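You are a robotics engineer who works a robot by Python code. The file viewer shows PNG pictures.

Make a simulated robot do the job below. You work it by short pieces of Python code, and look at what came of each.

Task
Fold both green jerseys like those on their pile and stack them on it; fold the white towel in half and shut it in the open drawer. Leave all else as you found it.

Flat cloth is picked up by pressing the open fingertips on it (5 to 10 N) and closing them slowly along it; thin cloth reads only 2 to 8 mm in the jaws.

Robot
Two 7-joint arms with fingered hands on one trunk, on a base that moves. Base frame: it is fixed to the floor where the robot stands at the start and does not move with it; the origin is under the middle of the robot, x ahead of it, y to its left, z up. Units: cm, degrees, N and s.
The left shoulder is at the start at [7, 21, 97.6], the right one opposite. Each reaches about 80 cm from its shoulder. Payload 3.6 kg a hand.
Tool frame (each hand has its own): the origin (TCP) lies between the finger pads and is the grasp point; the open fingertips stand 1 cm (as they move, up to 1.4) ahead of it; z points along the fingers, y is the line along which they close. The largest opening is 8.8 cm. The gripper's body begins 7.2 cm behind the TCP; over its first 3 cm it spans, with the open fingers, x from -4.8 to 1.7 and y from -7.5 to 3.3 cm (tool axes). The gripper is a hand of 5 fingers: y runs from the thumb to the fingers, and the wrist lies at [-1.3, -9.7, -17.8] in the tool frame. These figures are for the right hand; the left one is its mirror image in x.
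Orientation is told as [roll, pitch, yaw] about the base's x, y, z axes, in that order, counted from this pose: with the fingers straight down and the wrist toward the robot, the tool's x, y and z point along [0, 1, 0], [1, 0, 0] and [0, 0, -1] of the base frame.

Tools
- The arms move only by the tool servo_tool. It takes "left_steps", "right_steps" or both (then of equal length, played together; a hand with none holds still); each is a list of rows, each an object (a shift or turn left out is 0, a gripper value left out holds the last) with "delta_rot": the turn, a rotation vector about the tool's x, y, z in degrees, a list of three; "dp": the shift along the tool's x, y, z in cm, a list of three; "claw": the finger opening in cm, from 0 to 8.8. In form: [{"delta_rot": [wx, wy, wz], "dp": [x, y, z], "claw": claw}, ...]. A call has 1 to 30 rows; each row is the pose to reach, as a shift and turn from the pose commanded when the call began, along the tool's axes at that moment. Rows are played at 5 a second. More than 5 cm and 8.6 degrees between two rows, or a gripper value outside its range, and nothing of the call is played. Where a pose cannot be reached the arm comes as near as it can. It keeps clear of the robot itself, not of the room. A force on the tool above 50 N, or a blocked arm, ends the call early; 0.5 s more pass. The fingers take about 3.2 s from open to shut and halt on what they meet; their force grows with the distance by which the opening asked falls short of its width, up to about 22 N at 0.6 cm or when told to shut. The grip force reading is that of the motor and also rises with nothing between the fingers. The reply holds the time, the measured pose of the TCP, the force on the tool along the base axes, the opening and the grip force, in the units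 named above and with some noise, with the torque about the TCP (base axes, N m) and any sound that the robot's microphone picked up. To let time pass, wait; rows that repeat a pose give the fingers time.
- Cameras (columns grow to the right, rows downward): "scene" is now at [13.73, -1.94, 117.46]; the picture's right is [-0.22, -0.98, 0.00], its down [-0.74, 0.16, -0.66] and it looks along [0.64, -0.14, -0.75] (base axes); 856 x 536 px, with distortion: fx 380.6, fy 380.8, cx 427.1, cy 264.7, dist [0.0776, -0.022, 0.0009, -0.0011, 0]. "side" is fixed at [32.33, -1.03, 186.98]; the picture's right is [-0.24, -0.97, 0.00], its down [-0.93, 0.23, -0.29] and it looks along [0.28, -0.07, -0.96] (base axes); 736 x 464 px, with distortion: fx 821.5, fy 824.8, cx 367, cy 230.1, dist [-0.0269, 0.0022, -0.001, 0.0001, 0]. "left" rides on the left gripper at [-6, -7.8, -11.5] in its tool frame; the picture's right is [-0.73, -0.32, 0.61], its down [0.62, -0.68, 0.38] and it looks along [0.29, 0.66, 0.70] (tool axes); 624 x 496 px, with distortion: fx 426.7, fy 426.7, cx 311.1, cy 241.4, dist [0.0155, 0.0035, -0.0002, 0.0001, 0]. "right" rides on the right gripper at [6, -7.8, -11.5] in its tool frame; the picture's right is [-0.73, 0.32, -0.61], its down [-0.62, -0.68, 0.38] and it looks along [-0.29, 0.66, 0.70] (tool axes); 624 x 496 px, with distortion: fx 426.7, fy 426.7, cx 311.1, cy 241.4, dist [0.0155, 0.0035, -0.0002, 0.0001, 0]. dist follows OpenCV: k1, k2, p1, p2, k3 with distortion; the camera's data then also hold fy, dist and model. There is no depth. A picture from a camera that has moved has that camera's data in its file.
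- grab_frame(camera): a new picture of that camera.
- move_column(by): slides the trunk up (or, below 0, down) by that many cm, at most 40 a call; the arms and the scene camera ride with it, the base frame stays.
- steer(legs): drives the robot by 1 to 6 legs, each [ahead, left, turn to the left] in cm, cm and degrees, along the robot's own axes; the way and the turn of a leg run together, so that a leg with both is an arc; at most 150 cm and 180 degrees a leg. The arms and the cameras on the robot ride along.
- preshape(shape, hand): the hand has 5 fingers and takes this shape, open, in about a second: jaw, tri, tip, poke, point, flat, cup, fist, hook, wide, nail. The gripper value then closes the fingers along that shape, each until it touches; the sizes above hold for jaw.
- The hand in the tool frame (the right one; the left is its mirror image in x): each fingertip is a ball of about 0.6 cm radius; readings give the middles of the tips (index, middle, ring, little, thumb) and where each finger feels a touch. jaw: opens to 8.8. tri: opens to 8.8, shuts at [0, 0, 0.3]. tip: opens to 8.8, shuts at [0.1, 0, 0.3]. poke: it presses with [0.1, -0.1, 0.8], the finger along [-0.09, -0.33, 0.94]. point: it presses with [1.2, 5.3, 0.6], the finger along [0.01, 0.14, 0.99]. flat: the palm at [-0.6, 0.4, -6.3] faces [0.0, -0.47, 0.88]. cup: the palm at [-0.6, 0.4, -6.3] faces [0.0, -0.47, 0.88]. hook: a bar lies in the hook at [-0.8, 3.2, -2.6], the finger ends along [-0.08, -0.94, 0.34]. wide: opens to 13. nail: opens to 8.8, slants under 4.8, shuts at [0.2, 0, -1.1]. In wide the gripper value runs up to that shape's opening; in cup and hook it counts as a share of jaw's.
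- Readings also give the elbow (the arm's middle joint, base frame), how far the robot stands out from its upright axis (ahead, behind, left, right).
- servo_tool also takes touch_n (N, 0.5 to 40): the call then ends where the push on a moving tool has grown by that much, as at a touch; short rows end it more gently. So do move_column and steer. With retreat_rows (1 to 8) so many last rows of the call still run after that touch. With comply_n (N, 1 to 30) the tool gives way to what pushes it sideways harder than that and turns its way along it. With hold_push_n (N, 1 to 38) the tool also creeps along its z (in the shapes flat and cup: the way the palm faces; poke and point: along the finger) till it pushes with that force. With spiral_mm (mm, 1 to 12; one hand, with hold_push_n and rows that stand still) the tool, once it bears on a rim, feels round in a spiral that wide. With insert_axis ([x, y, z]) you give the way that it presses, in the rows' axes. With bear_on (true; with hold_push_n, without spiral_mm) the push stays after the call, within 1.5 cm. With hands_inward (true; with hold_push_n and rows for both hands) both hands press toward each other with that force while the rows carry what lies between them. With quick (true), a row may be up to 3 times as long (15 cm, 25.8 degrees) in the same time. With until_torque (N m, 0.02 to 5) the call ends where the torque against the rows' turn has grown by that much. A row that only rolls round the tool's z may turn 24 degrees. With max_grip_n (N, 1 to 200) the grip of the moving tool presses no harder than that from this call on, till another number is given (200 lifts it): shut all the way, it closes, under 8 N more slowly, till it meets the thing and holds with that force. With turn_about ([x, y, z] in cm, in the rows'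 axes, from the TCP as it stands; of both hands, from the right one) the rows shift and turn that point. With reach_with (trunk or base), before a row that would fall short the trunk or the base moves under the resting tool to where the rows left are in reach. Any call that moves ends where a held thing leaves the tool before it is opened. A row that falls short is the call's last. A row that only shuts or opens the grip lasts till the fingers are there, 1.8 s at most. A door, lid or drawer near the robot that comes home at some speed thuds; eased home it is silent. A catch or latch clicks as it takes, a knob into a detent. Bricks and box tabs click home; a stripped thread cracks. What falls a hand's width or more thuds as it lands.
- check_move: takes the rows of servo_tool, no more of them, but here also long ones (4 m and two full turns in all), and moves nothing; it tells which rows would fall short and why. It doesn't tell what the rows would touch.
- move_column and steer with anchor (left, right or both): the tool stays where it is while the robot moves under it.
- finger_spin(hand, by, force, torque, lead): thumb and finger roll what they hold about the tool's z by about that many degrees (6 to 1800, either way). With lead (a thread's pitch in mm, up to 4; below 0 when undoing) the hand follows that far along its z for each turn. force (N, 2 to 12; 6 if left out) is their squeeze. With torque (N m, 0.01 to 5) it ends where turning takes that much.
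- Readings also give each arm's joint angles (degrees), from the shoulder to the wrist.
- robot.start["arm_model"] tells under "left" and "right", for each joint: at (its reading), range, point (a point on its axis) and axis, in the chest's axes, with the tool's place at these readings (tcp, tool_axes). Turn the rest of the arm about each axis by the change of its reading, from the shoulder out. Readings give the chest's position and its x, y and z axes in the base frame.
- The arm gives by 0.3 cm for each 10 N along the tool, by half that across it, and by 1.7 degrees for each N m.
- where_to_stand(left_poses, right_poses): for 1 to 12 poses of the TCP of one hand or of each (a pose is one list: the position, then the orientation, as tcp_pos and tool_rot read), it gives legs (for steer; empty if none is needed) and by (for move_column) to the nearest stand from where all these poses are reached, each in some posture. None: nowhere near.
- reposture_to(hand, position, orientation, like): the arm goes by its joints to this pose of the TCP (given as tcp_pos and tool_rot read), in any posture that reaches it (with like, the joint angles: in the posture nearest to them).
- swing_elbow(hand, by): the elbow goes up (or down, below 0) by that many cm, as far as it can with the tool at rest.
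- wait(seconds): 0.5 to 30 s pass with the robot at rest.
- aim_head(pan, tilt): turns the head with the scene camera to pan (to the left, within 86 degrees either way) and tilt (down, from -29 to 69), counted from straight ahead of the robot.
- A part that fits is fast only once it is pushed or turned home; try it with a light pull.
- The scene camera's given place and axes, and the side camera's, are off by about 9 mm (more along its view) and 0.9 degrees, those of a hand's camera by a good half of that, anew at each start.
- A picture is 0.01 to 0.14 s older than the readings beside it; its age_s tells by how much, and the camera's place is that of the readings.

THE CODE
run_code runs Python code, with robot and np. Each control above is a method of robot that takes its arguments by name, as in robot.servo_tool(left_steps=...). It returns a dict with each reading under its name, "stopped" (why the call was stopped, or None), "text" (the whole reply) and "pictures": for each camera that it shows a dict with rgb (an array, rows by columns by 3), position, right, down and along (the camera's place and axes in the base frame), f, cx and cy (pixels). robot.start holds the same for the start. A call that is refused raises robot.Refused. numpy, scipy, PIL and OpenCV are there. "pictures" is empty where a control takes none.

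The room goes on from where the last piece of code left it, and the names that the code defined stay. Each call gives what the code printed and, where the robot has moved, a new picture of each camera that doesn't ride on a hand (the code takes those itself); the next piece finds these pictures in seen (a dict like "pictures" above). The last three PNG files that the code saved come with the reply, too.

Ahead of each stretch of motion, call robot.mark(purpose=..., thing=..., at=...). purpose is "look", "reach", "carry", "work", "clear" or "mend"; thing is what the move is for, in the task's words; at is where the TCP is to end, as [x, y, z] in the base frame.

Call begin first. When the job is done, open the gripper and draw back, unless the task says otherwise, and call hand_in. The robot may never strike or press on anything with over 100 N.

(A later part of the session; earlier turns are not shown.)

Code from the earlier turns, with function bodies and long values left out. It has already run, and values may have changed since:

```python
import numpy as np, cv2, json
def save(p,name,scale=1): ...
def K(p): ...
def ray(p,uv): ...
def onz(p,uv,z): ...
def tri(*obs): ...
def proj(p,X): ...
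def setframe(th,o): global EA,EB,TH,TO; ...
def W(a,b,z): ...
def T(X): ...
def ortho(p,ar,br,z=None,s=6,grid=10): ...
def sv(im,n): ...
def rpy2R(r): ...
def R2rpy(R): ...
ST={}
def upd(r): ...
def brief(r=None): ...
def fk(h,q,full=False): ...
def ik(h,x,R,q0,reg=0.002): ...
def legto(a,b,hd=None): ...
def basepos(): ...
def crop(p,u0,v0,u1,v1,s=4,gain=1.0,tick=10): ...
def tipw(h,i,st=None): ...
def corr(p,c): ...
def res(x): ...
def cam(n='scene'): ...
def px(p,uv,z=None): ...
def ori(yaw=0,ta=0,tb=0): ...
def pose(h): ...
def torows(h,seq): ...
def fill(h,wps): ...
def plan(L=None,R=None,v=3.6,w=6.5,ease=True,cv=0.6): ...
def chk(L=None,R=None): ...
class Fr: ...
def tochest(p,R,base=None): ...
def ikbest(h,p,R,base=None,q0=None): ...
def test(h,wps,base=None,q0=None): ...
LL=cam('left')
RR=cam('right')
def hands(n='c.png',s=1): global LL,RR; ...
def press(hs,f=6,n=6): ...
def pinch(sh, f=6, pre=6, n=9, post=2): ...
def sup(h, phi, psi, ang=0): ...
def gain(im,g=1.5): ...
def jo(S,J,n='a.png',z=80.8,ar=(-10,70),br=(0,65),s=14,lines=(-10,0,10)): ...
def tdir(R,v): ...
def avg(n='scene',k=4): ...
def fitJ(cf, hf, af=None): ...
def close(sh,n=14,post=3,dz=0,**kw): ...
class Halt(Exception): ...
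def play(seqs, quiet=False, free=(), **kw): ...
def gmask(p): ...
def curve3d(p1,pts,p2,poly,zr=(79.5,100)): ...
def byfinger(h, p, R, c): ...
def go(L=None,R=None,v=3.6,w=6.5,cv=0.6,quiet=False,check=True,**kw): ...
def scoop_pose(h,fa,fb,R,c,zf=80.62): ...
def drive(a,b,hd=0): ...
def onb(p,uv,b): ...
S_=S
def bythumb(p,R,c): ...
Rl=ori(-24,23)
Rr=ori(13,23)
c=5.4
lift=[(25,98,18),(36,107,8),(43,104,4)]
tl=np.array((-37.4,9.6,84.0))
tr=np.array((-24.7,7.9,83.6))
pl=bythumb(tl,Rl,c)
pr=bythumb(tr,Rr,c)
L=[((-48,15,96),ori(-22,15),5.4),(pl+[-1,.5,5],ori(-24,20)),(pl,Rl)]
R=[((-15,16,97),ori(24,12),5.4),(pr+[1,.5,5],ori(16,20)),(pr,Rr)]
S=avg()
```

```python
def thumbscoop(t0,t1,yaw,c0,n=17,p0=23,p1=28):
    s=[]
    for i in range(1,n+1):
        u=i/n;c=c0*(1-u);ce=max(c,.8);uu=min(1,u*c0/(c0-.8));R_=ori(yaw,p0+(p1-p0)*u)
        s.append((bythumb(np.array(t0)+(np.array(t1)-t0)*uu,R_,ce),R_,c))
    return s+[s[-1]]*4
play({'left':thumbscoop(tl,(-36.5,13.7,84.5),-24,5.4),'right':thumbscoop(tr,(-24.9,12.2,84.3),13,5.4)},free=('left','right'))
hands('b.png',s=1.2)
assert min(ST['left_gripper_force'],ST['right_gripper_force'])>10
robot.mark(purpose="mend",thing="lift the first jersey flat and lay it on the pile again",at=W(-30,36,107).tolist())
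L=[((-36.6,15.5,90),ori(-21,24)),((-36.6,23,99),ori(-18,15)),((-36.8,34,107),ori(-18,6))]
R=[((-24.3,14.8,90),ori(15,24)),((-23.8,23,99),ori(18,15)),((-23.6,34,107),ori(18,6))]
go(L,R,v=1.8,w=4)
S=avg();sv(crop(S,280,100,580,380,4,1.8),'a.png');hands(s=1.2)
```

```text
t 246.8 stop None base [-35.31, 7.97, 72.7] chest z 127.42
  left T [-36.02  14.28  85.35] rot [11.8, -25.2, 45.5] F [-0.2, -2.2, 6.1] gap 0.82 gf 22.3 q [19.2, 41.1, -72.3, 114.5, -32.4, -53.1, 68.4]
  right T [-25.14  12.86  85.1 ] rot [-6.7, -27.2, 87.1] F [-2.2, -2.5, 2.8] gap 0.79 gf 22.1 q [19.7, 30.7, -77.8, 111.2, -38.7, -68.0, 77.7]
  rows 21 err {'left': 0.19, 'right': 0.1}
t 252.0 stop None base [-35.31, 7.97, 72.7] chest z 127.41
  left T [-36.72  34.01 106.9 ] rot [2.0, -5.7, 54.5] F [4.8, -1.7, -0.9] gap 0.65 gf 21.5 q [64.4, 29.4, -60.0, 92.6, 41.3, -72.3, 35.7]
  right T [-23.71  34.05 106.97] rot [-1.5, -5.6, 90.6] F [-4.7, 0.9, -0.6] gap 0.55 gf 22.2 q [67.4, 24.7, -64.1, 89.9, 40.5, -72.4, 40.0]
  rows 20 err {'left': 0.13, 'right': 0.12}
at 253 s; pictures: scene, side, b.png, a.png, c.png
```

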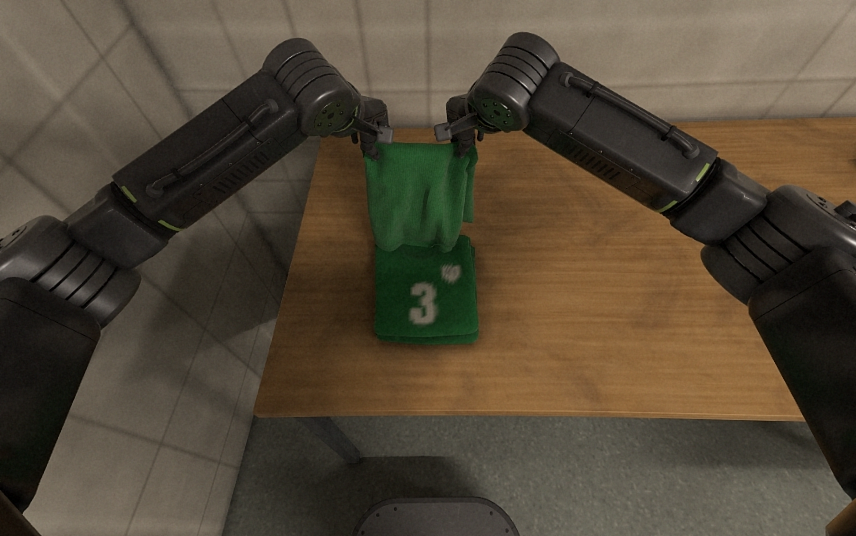

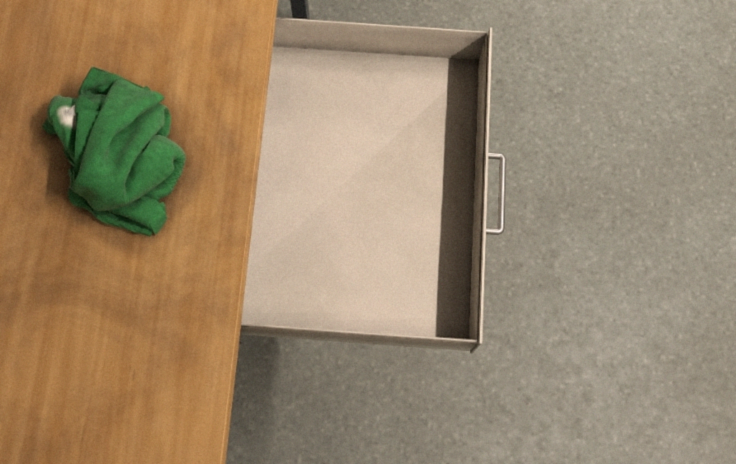

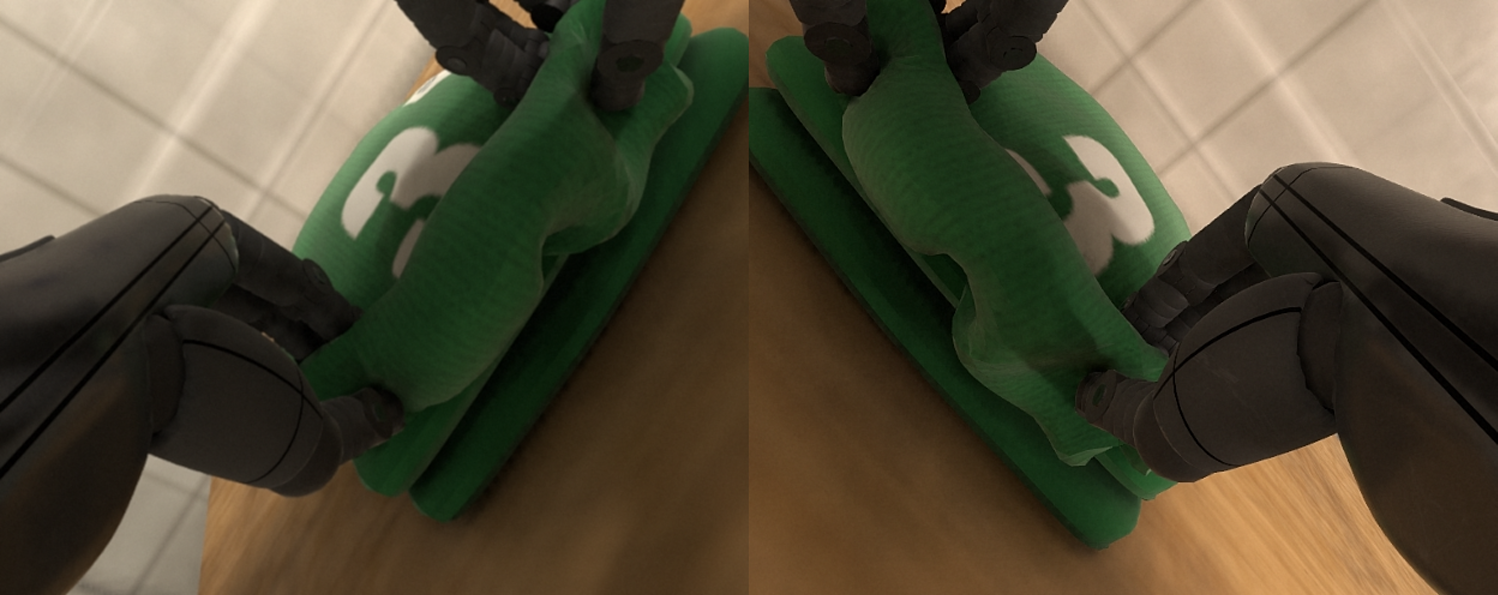

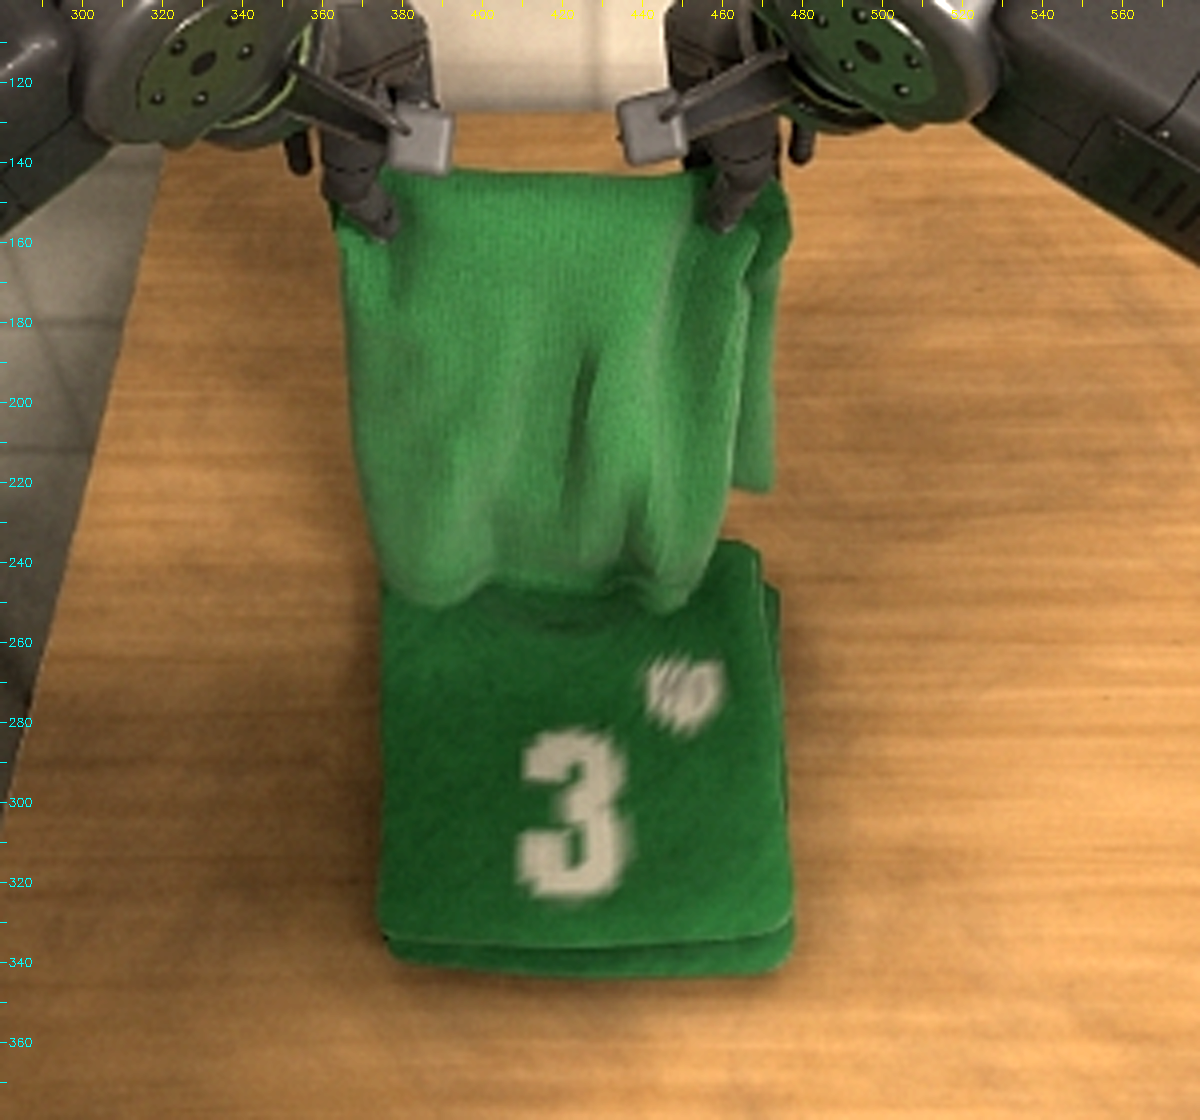

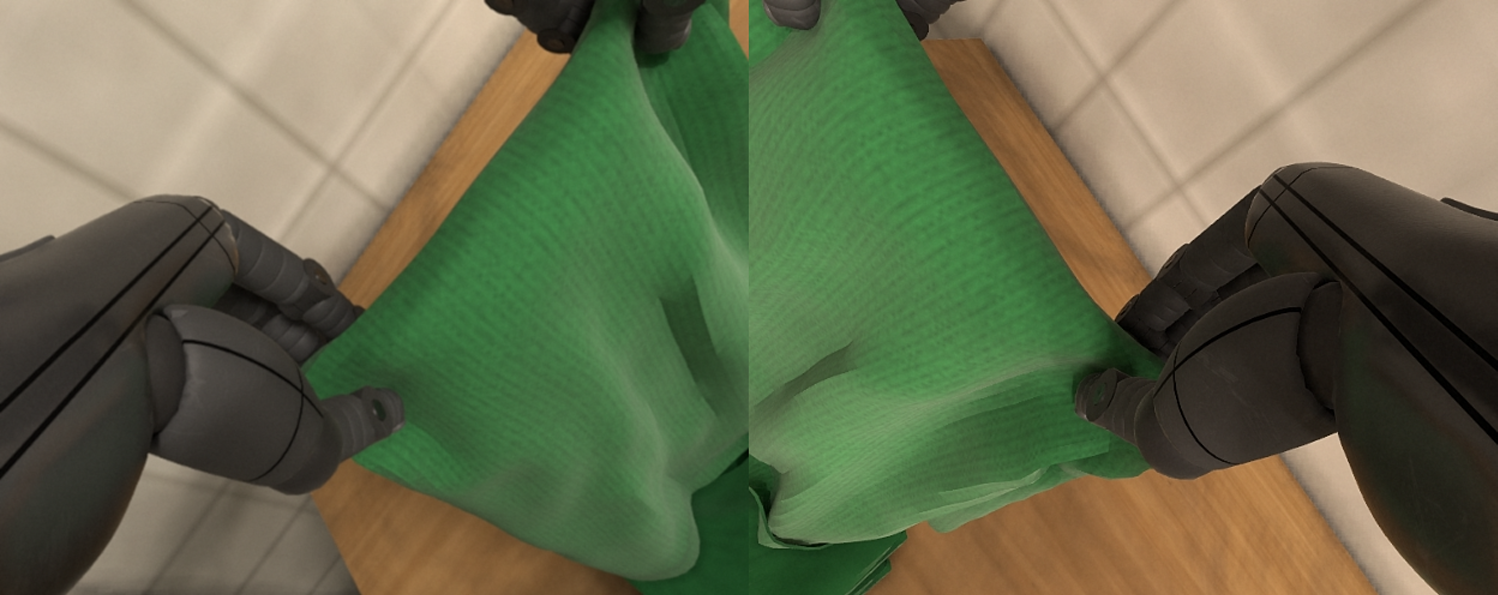

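```python
al,ar=-36.5,-23.9
go([((al,37,110.5),ori(-18,6)),((al,43,109.5),ori(-18,6))],[((ar,37,110.5),ori(18,6)),((ar,43,109.5),ori(18,6))],v=1.5)
upd(robot.wait(seconds=.8))
S=avg();sv(crop(S,280,40,580,320,4,1.8),'a.png');hands(s=1.2)
```

```text
t 255.8 stop None base [-35.31, 7.97, 72.7] chest z 127.38
  left T [-36.53  43.04 109.54] rot [1.9, -5.7, 54.5] F [2.1, -1.7, 0.0] gap 0.65 gf 22.4 q [75.2, 17.7, -61.8, 62.0, 49.2, -63.4, 21.4]
  right T [-23.92  43.03 109.56] rot [-1.9, -5.9, 90.9] F [-3.1, 0.8, -0.4] gap 0.55 gf 22.5 q [77.5, 13.3, -65.9, 59.1, 49.2, -62.2, 25.1]
  rows 10 err {'left': 0.06, 'right': 0.07}
at 257 s; pictures: scene, side, a.png, c.png
```

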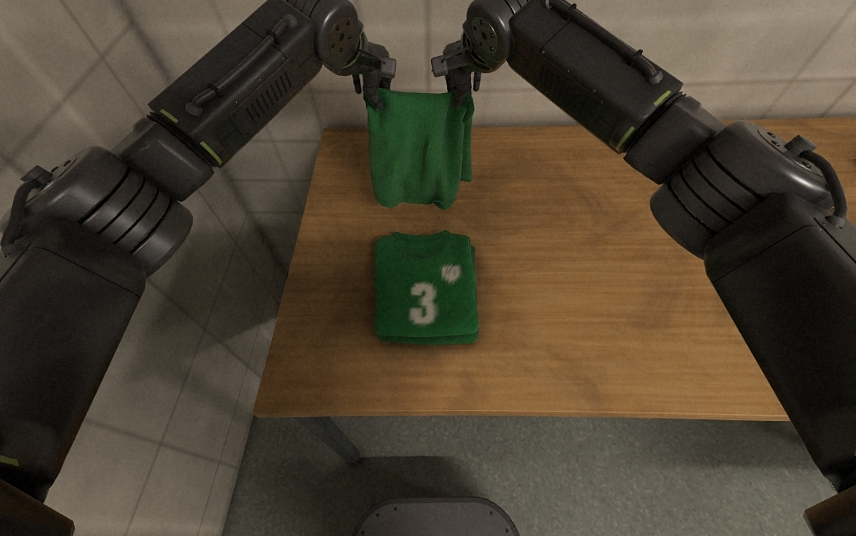

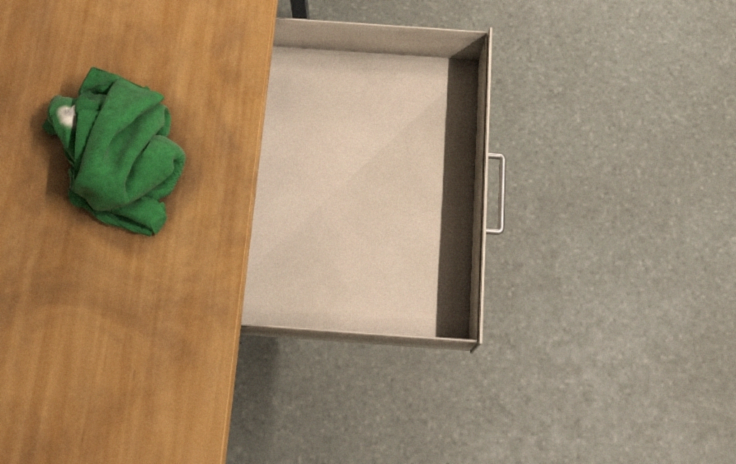

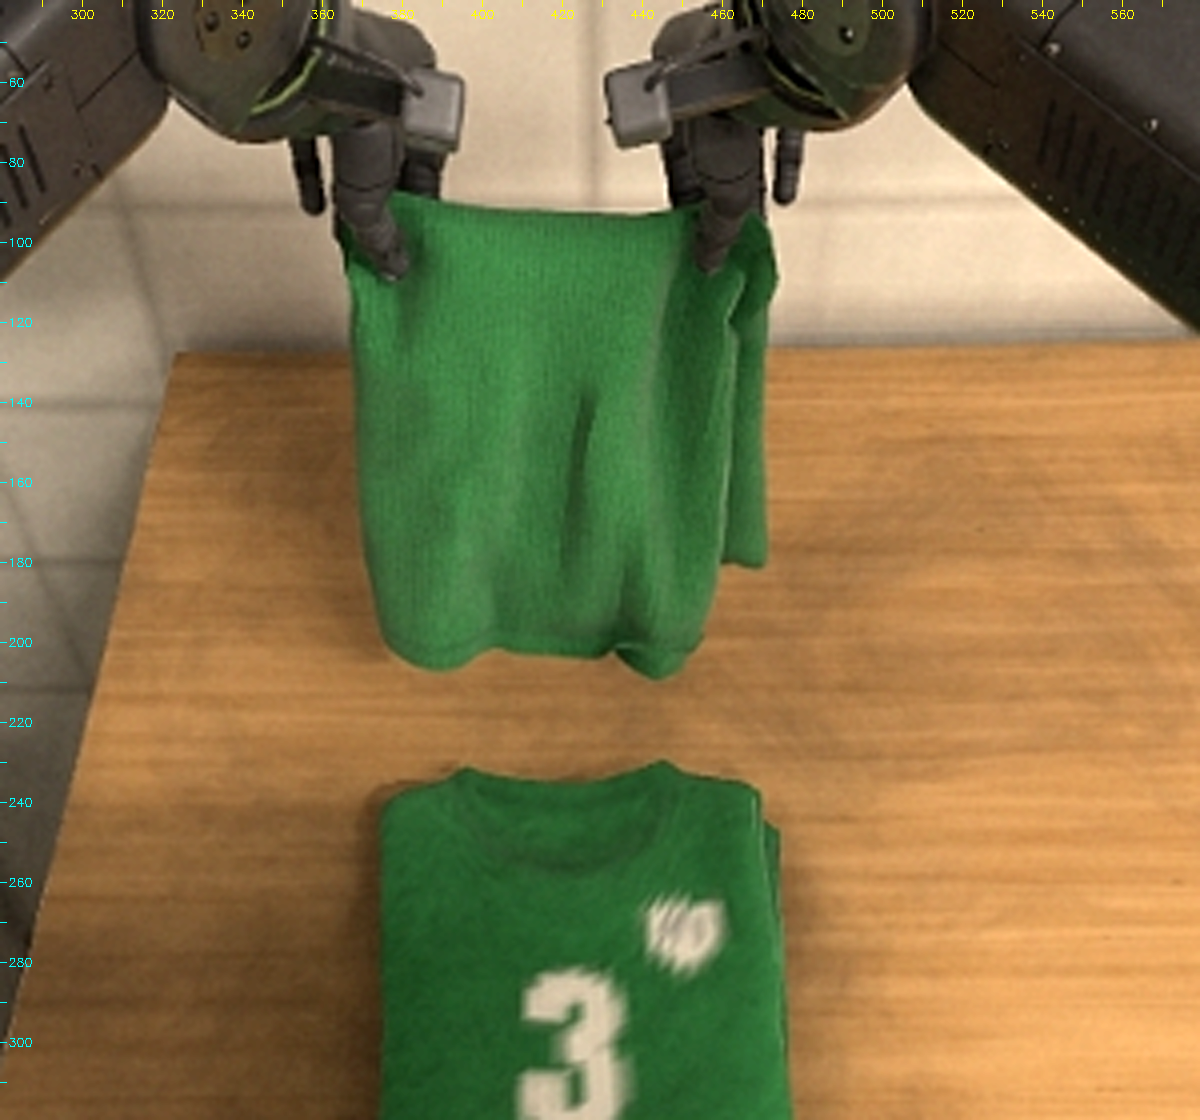

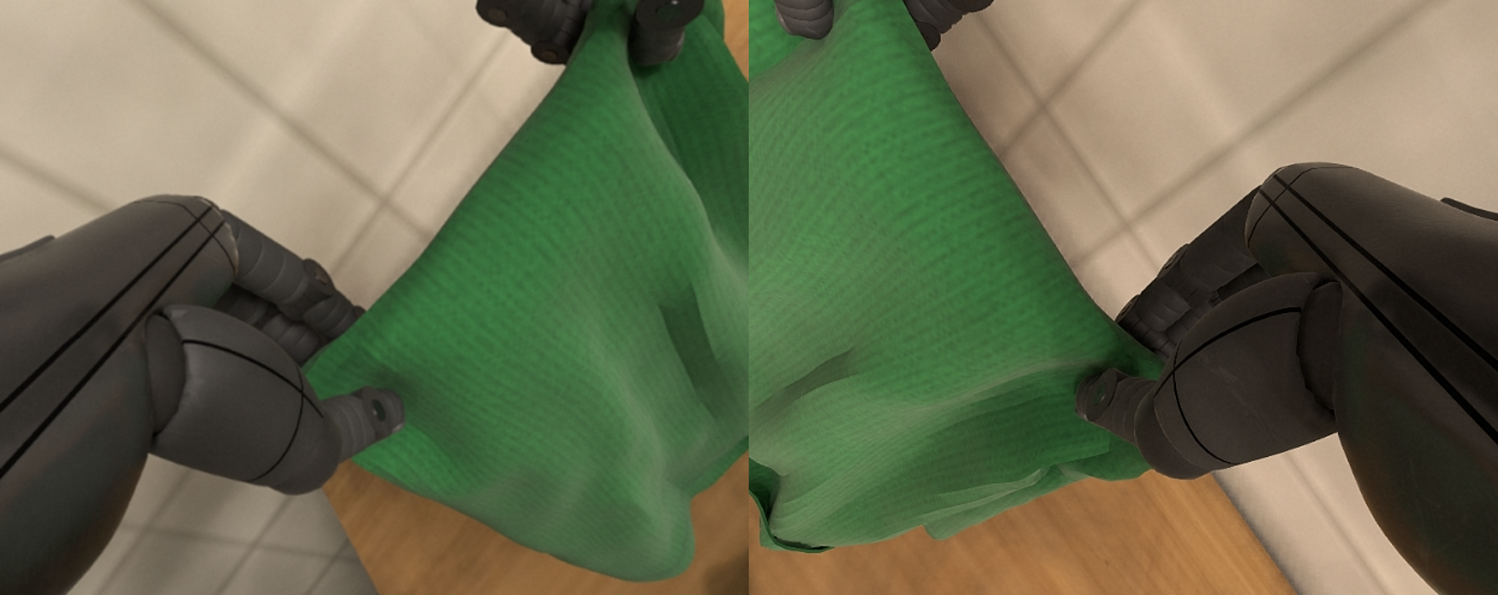

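```python
print(onb(S,(420,204),42),onb(S,(376,195),42),onb(S,(455,197),42),onb(S,(471,181),47))
robot.mark(purpose="carry",thing="folded first green jersey",at=W(-30.2,16,86).tolist())
lay=[(44,103.8,6),(37,102.3,9),(29.5,99,15),(23,94,21),(18.7,89.3,25),(16.3,86.2,27)]
al,ar=-36.7,-24.2
go([((al,b,z),ori(-18,t)) for b,z,t in lay],[((ar,b,z),ori(18,t)) for b,z,t in lay],v=1.6,w=4)
S=avg();sv(crop(S,280,180,580,400,4,1.8),'a.png');hands(s=1.2)
```

```text
[-30.78  42.    87.01] [-39.79  42.    89.83] [-23.43  42.    88.93] [-19.73  47.    88.6 ]
t 262.8 stop None base [-35.31, 7.98, 72.7] chest z 127.48
  left T [-36.81  16.32  86.18] rot [9.0, -25.7, 52.4] F [3.0, -0.7, 1.4] gap 0.55 gf 22.4 q [23.5, 40.8, -74.3, 113.7, -30.3, -57.6, 74.1]
  right T [-24.16  16.21  86.23] rot [-9.1, -25.5, 92.3] F [-2.9, 2.0, 1.4] gap 0.53 gf 22.0 q [31.2, 33.9, -83.8, 110.9, -29.2, -65.8, 77.4]
  rows 27 err {'left': 0.11, 'right': 0.1}
at 263 s; pictures: scene, side, a.png, c.png
```

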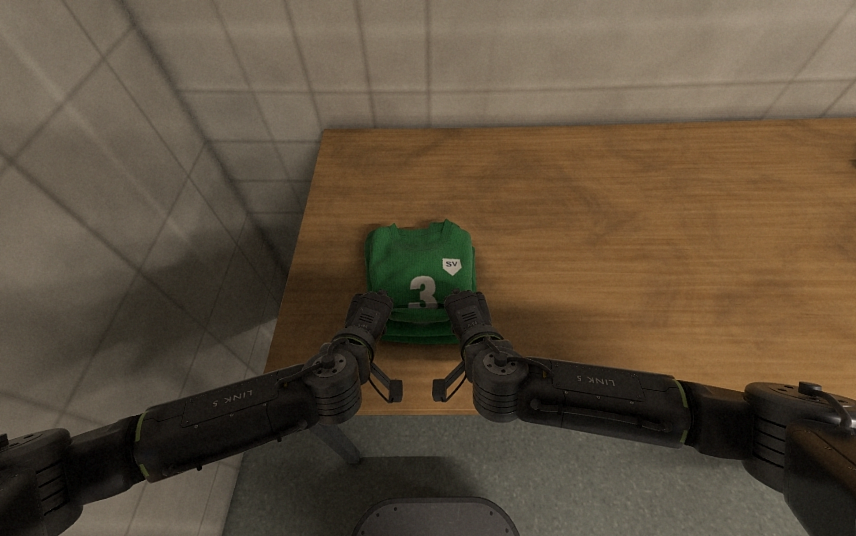

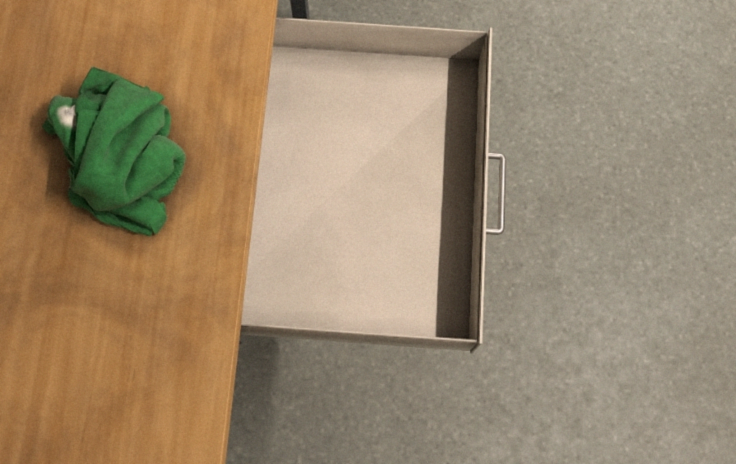

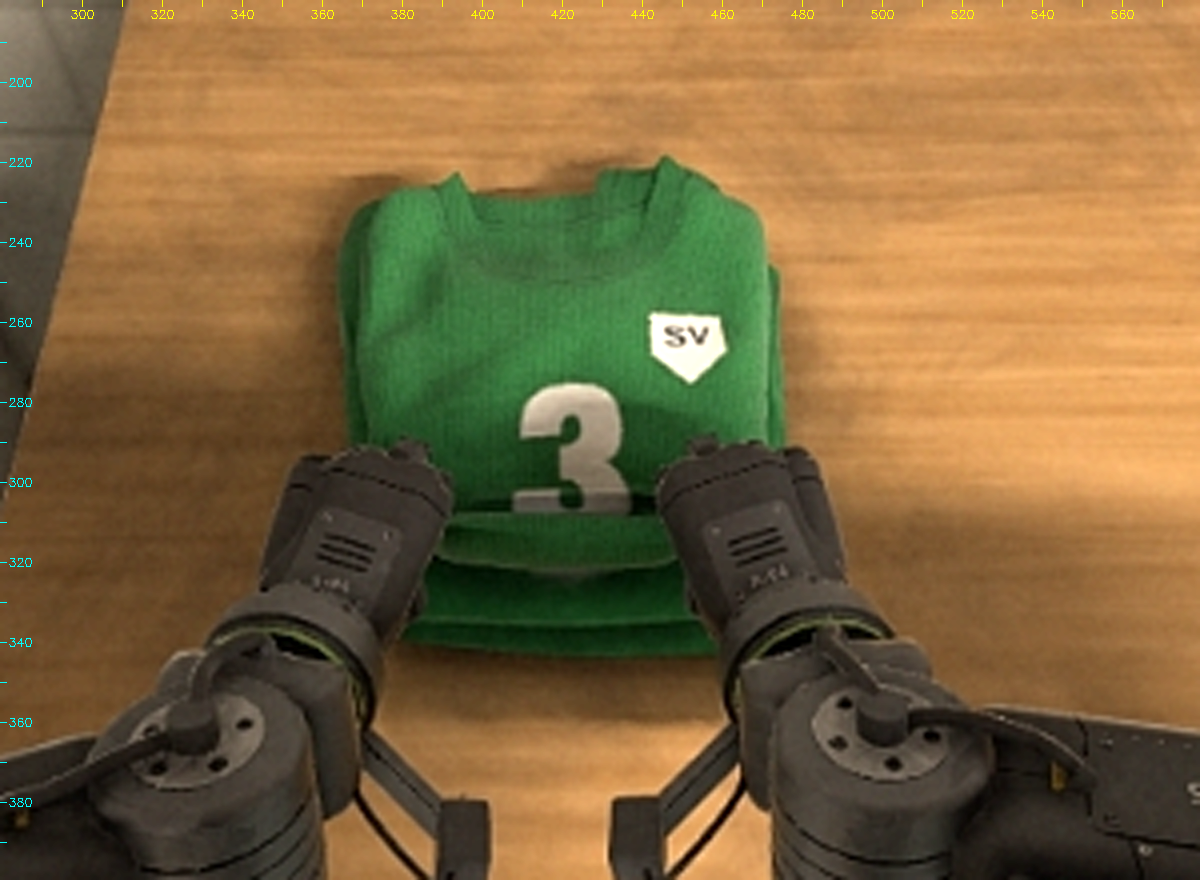

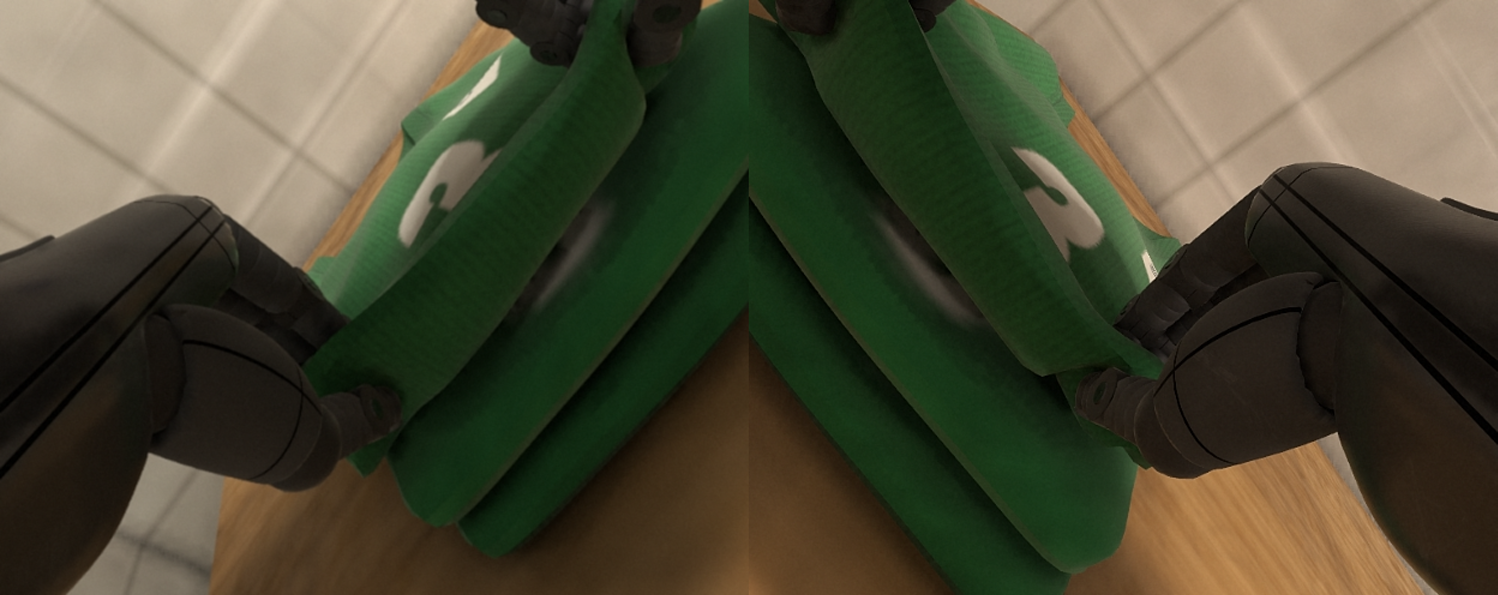

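```python
print(px(S,(393,223),86),px(S,(446,219),86))
robot.mark(purpose="clear",thing="folded first green jersey",at=W(-30,14,100).tolist())
Rl=ori(-18,27);Rr=ori(18,27)
pl=np.array((al+.3,15.9,86.2))+tdir(Rl,[0,.5,0]);pr=np.array((ar-.3,15.9,86.2))+tdir(Rr,[0,.5,0])
L=[(pl,Rl,3.2),(pl+[-.7,-4,.6],ori(-18,24)),(pl+[-7,-2,9],ori(-22,12),4.5),((-50,20,102),ori(-25,0),5)]
R=[(pr,Rr,3.2),(pr+[.7,-4,.6],ori(18,24)),(pr+[7,-2,9],ori(22,12),4.5),((-6,20,102),ori(25,0),5)]
go(L,R,v=2,free=('left','right'))
S=avg();sv(crop(S,280,180,580,400,4,1.8),'a.png');hands(s=1.2)
SJ1=S
```

```text
[-36.48  37.71  86.  ] [-25.34  38.61  86.  ]
t 268.0 stop None base [-35.31, 7.97, 72.7] chest z 127.43
  left T [-50.02  19.97 101.99] rot [0.1, 0.3, 47.7] F [-0.5, -0.5, -0.4] gap 4.9 gf 0.0 q [54.2, 65.8, -63.1, 120.9, 56.6, -59.4, 31.4]
  right T [ -5.92  19.98 101.98] rot [-0.1, 0.0, 97.5] F [-0.6, -0.4, -0.2] gap 4.87 gf 0.2 q [59.3, 67.9, -69.3, 121.0, 57.5, -56.2, 32.1]
  rows 22 err {'left': 0.04, 'right': 0.08}
at 268 s; pictures: scene, side, a.png, c.png
```

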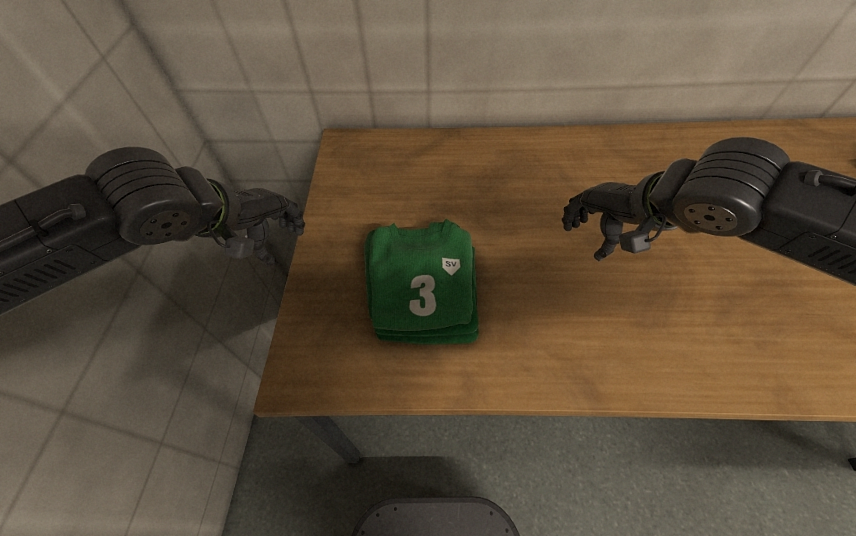

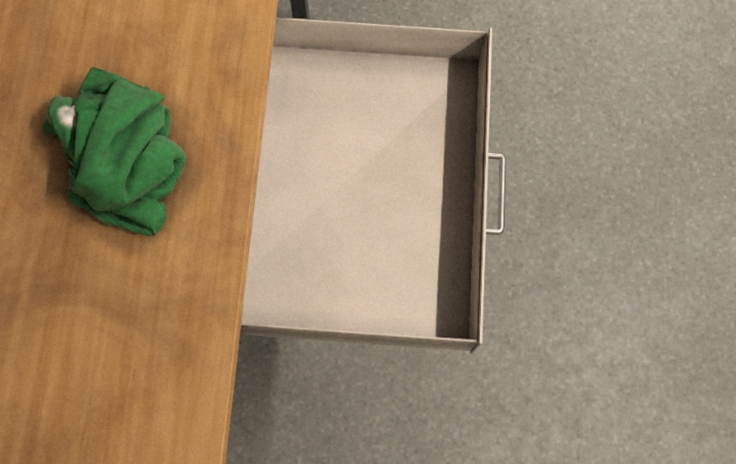

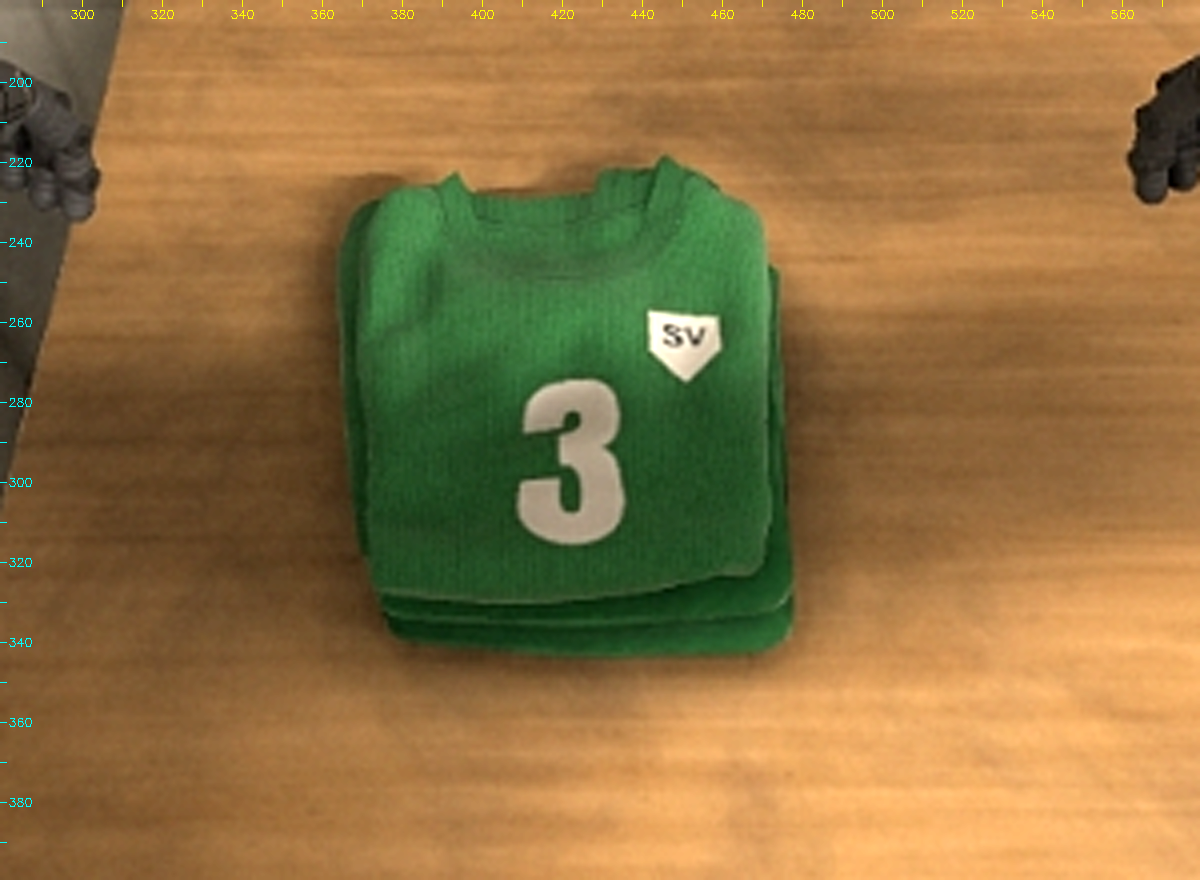

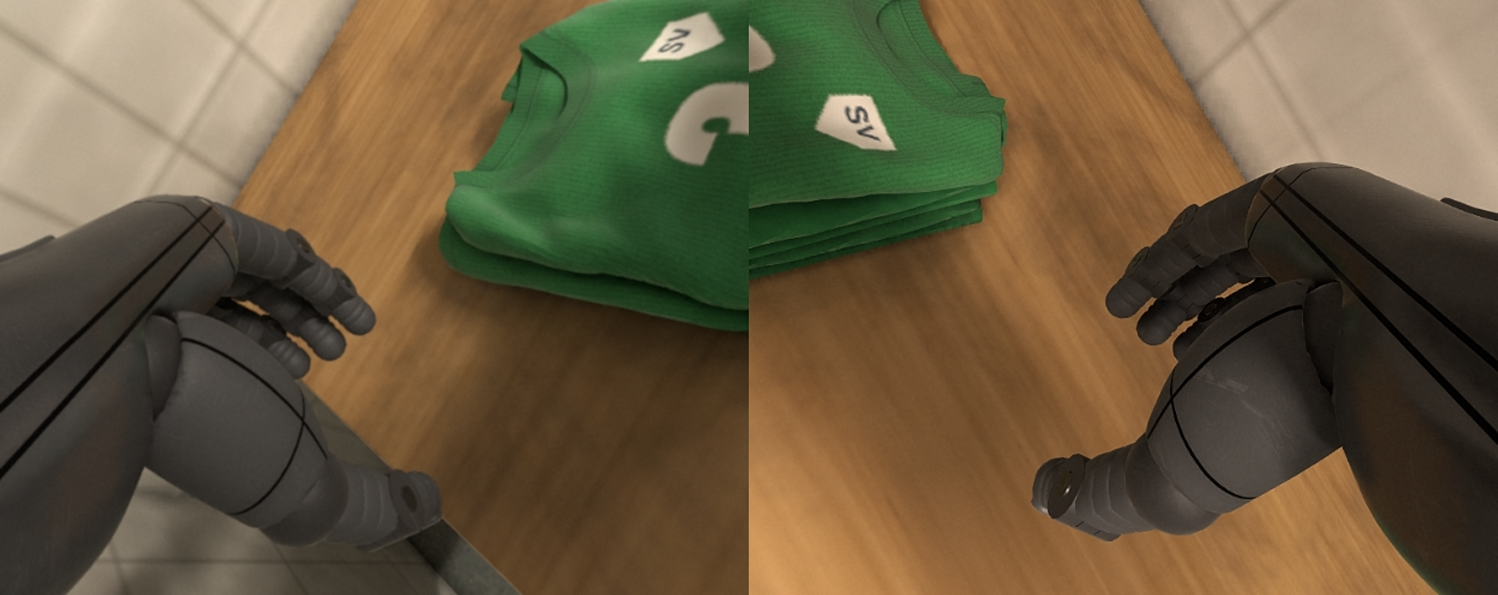

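```python
for n,u1,u2,P in(('badge tip',(451,274.5),(895/1.2-624,150/1.2),RR),('collar L',(393,223),(455/1.2,173/1.2),LL)): print(n,T(tri((S,u1),(P,u2))[0]))
D2=avg('side',6);sv(crop(D2,30,55,200,250,6,1.5),'b.png')
robot.mark(purpose="reach",thing="crumpled green jersey",at=W(72,15,95).tolist())
drive(32,-27,-12)
upd(robot.aim_head(pan=-25,tilt=55));brief()
S=avg('scene',6);sv(crop(S,380,120,700,400,4,1.8),'a.png');hands(s=1.4)
```

```text
badge tip [-24.57  28.95  82.06]
collar L [-36.37  37.19  86.49]
base (array([ 31.87, -26.9 ]), np.float64(-11.900000000000006)) None
t 272.9 stop None base [22.3, -8.24, 60.6] chest z 127.43
  left T [ 20.74  25.5  101.98] rot [0.1, 0.3, 35.6] F [-0.3, -0.2, 0.0] gap 4.9 gf 0.0 q [54.2, 65.8, -63.1, 121.0, 56.5, -59.4, 31.4]
  right T [ 63.83  16.24 101.97] rot [-0.1, 0.0, 85.4] F [-0.3, 0.4, 0.3] gap 4.87 gf 0.0 q [59.3, 67.9, -69.3, 121.0, 57.4, -56.2, 32.2]
at 273 s; pictures: scene, side, b.png, a.png, c.png
```

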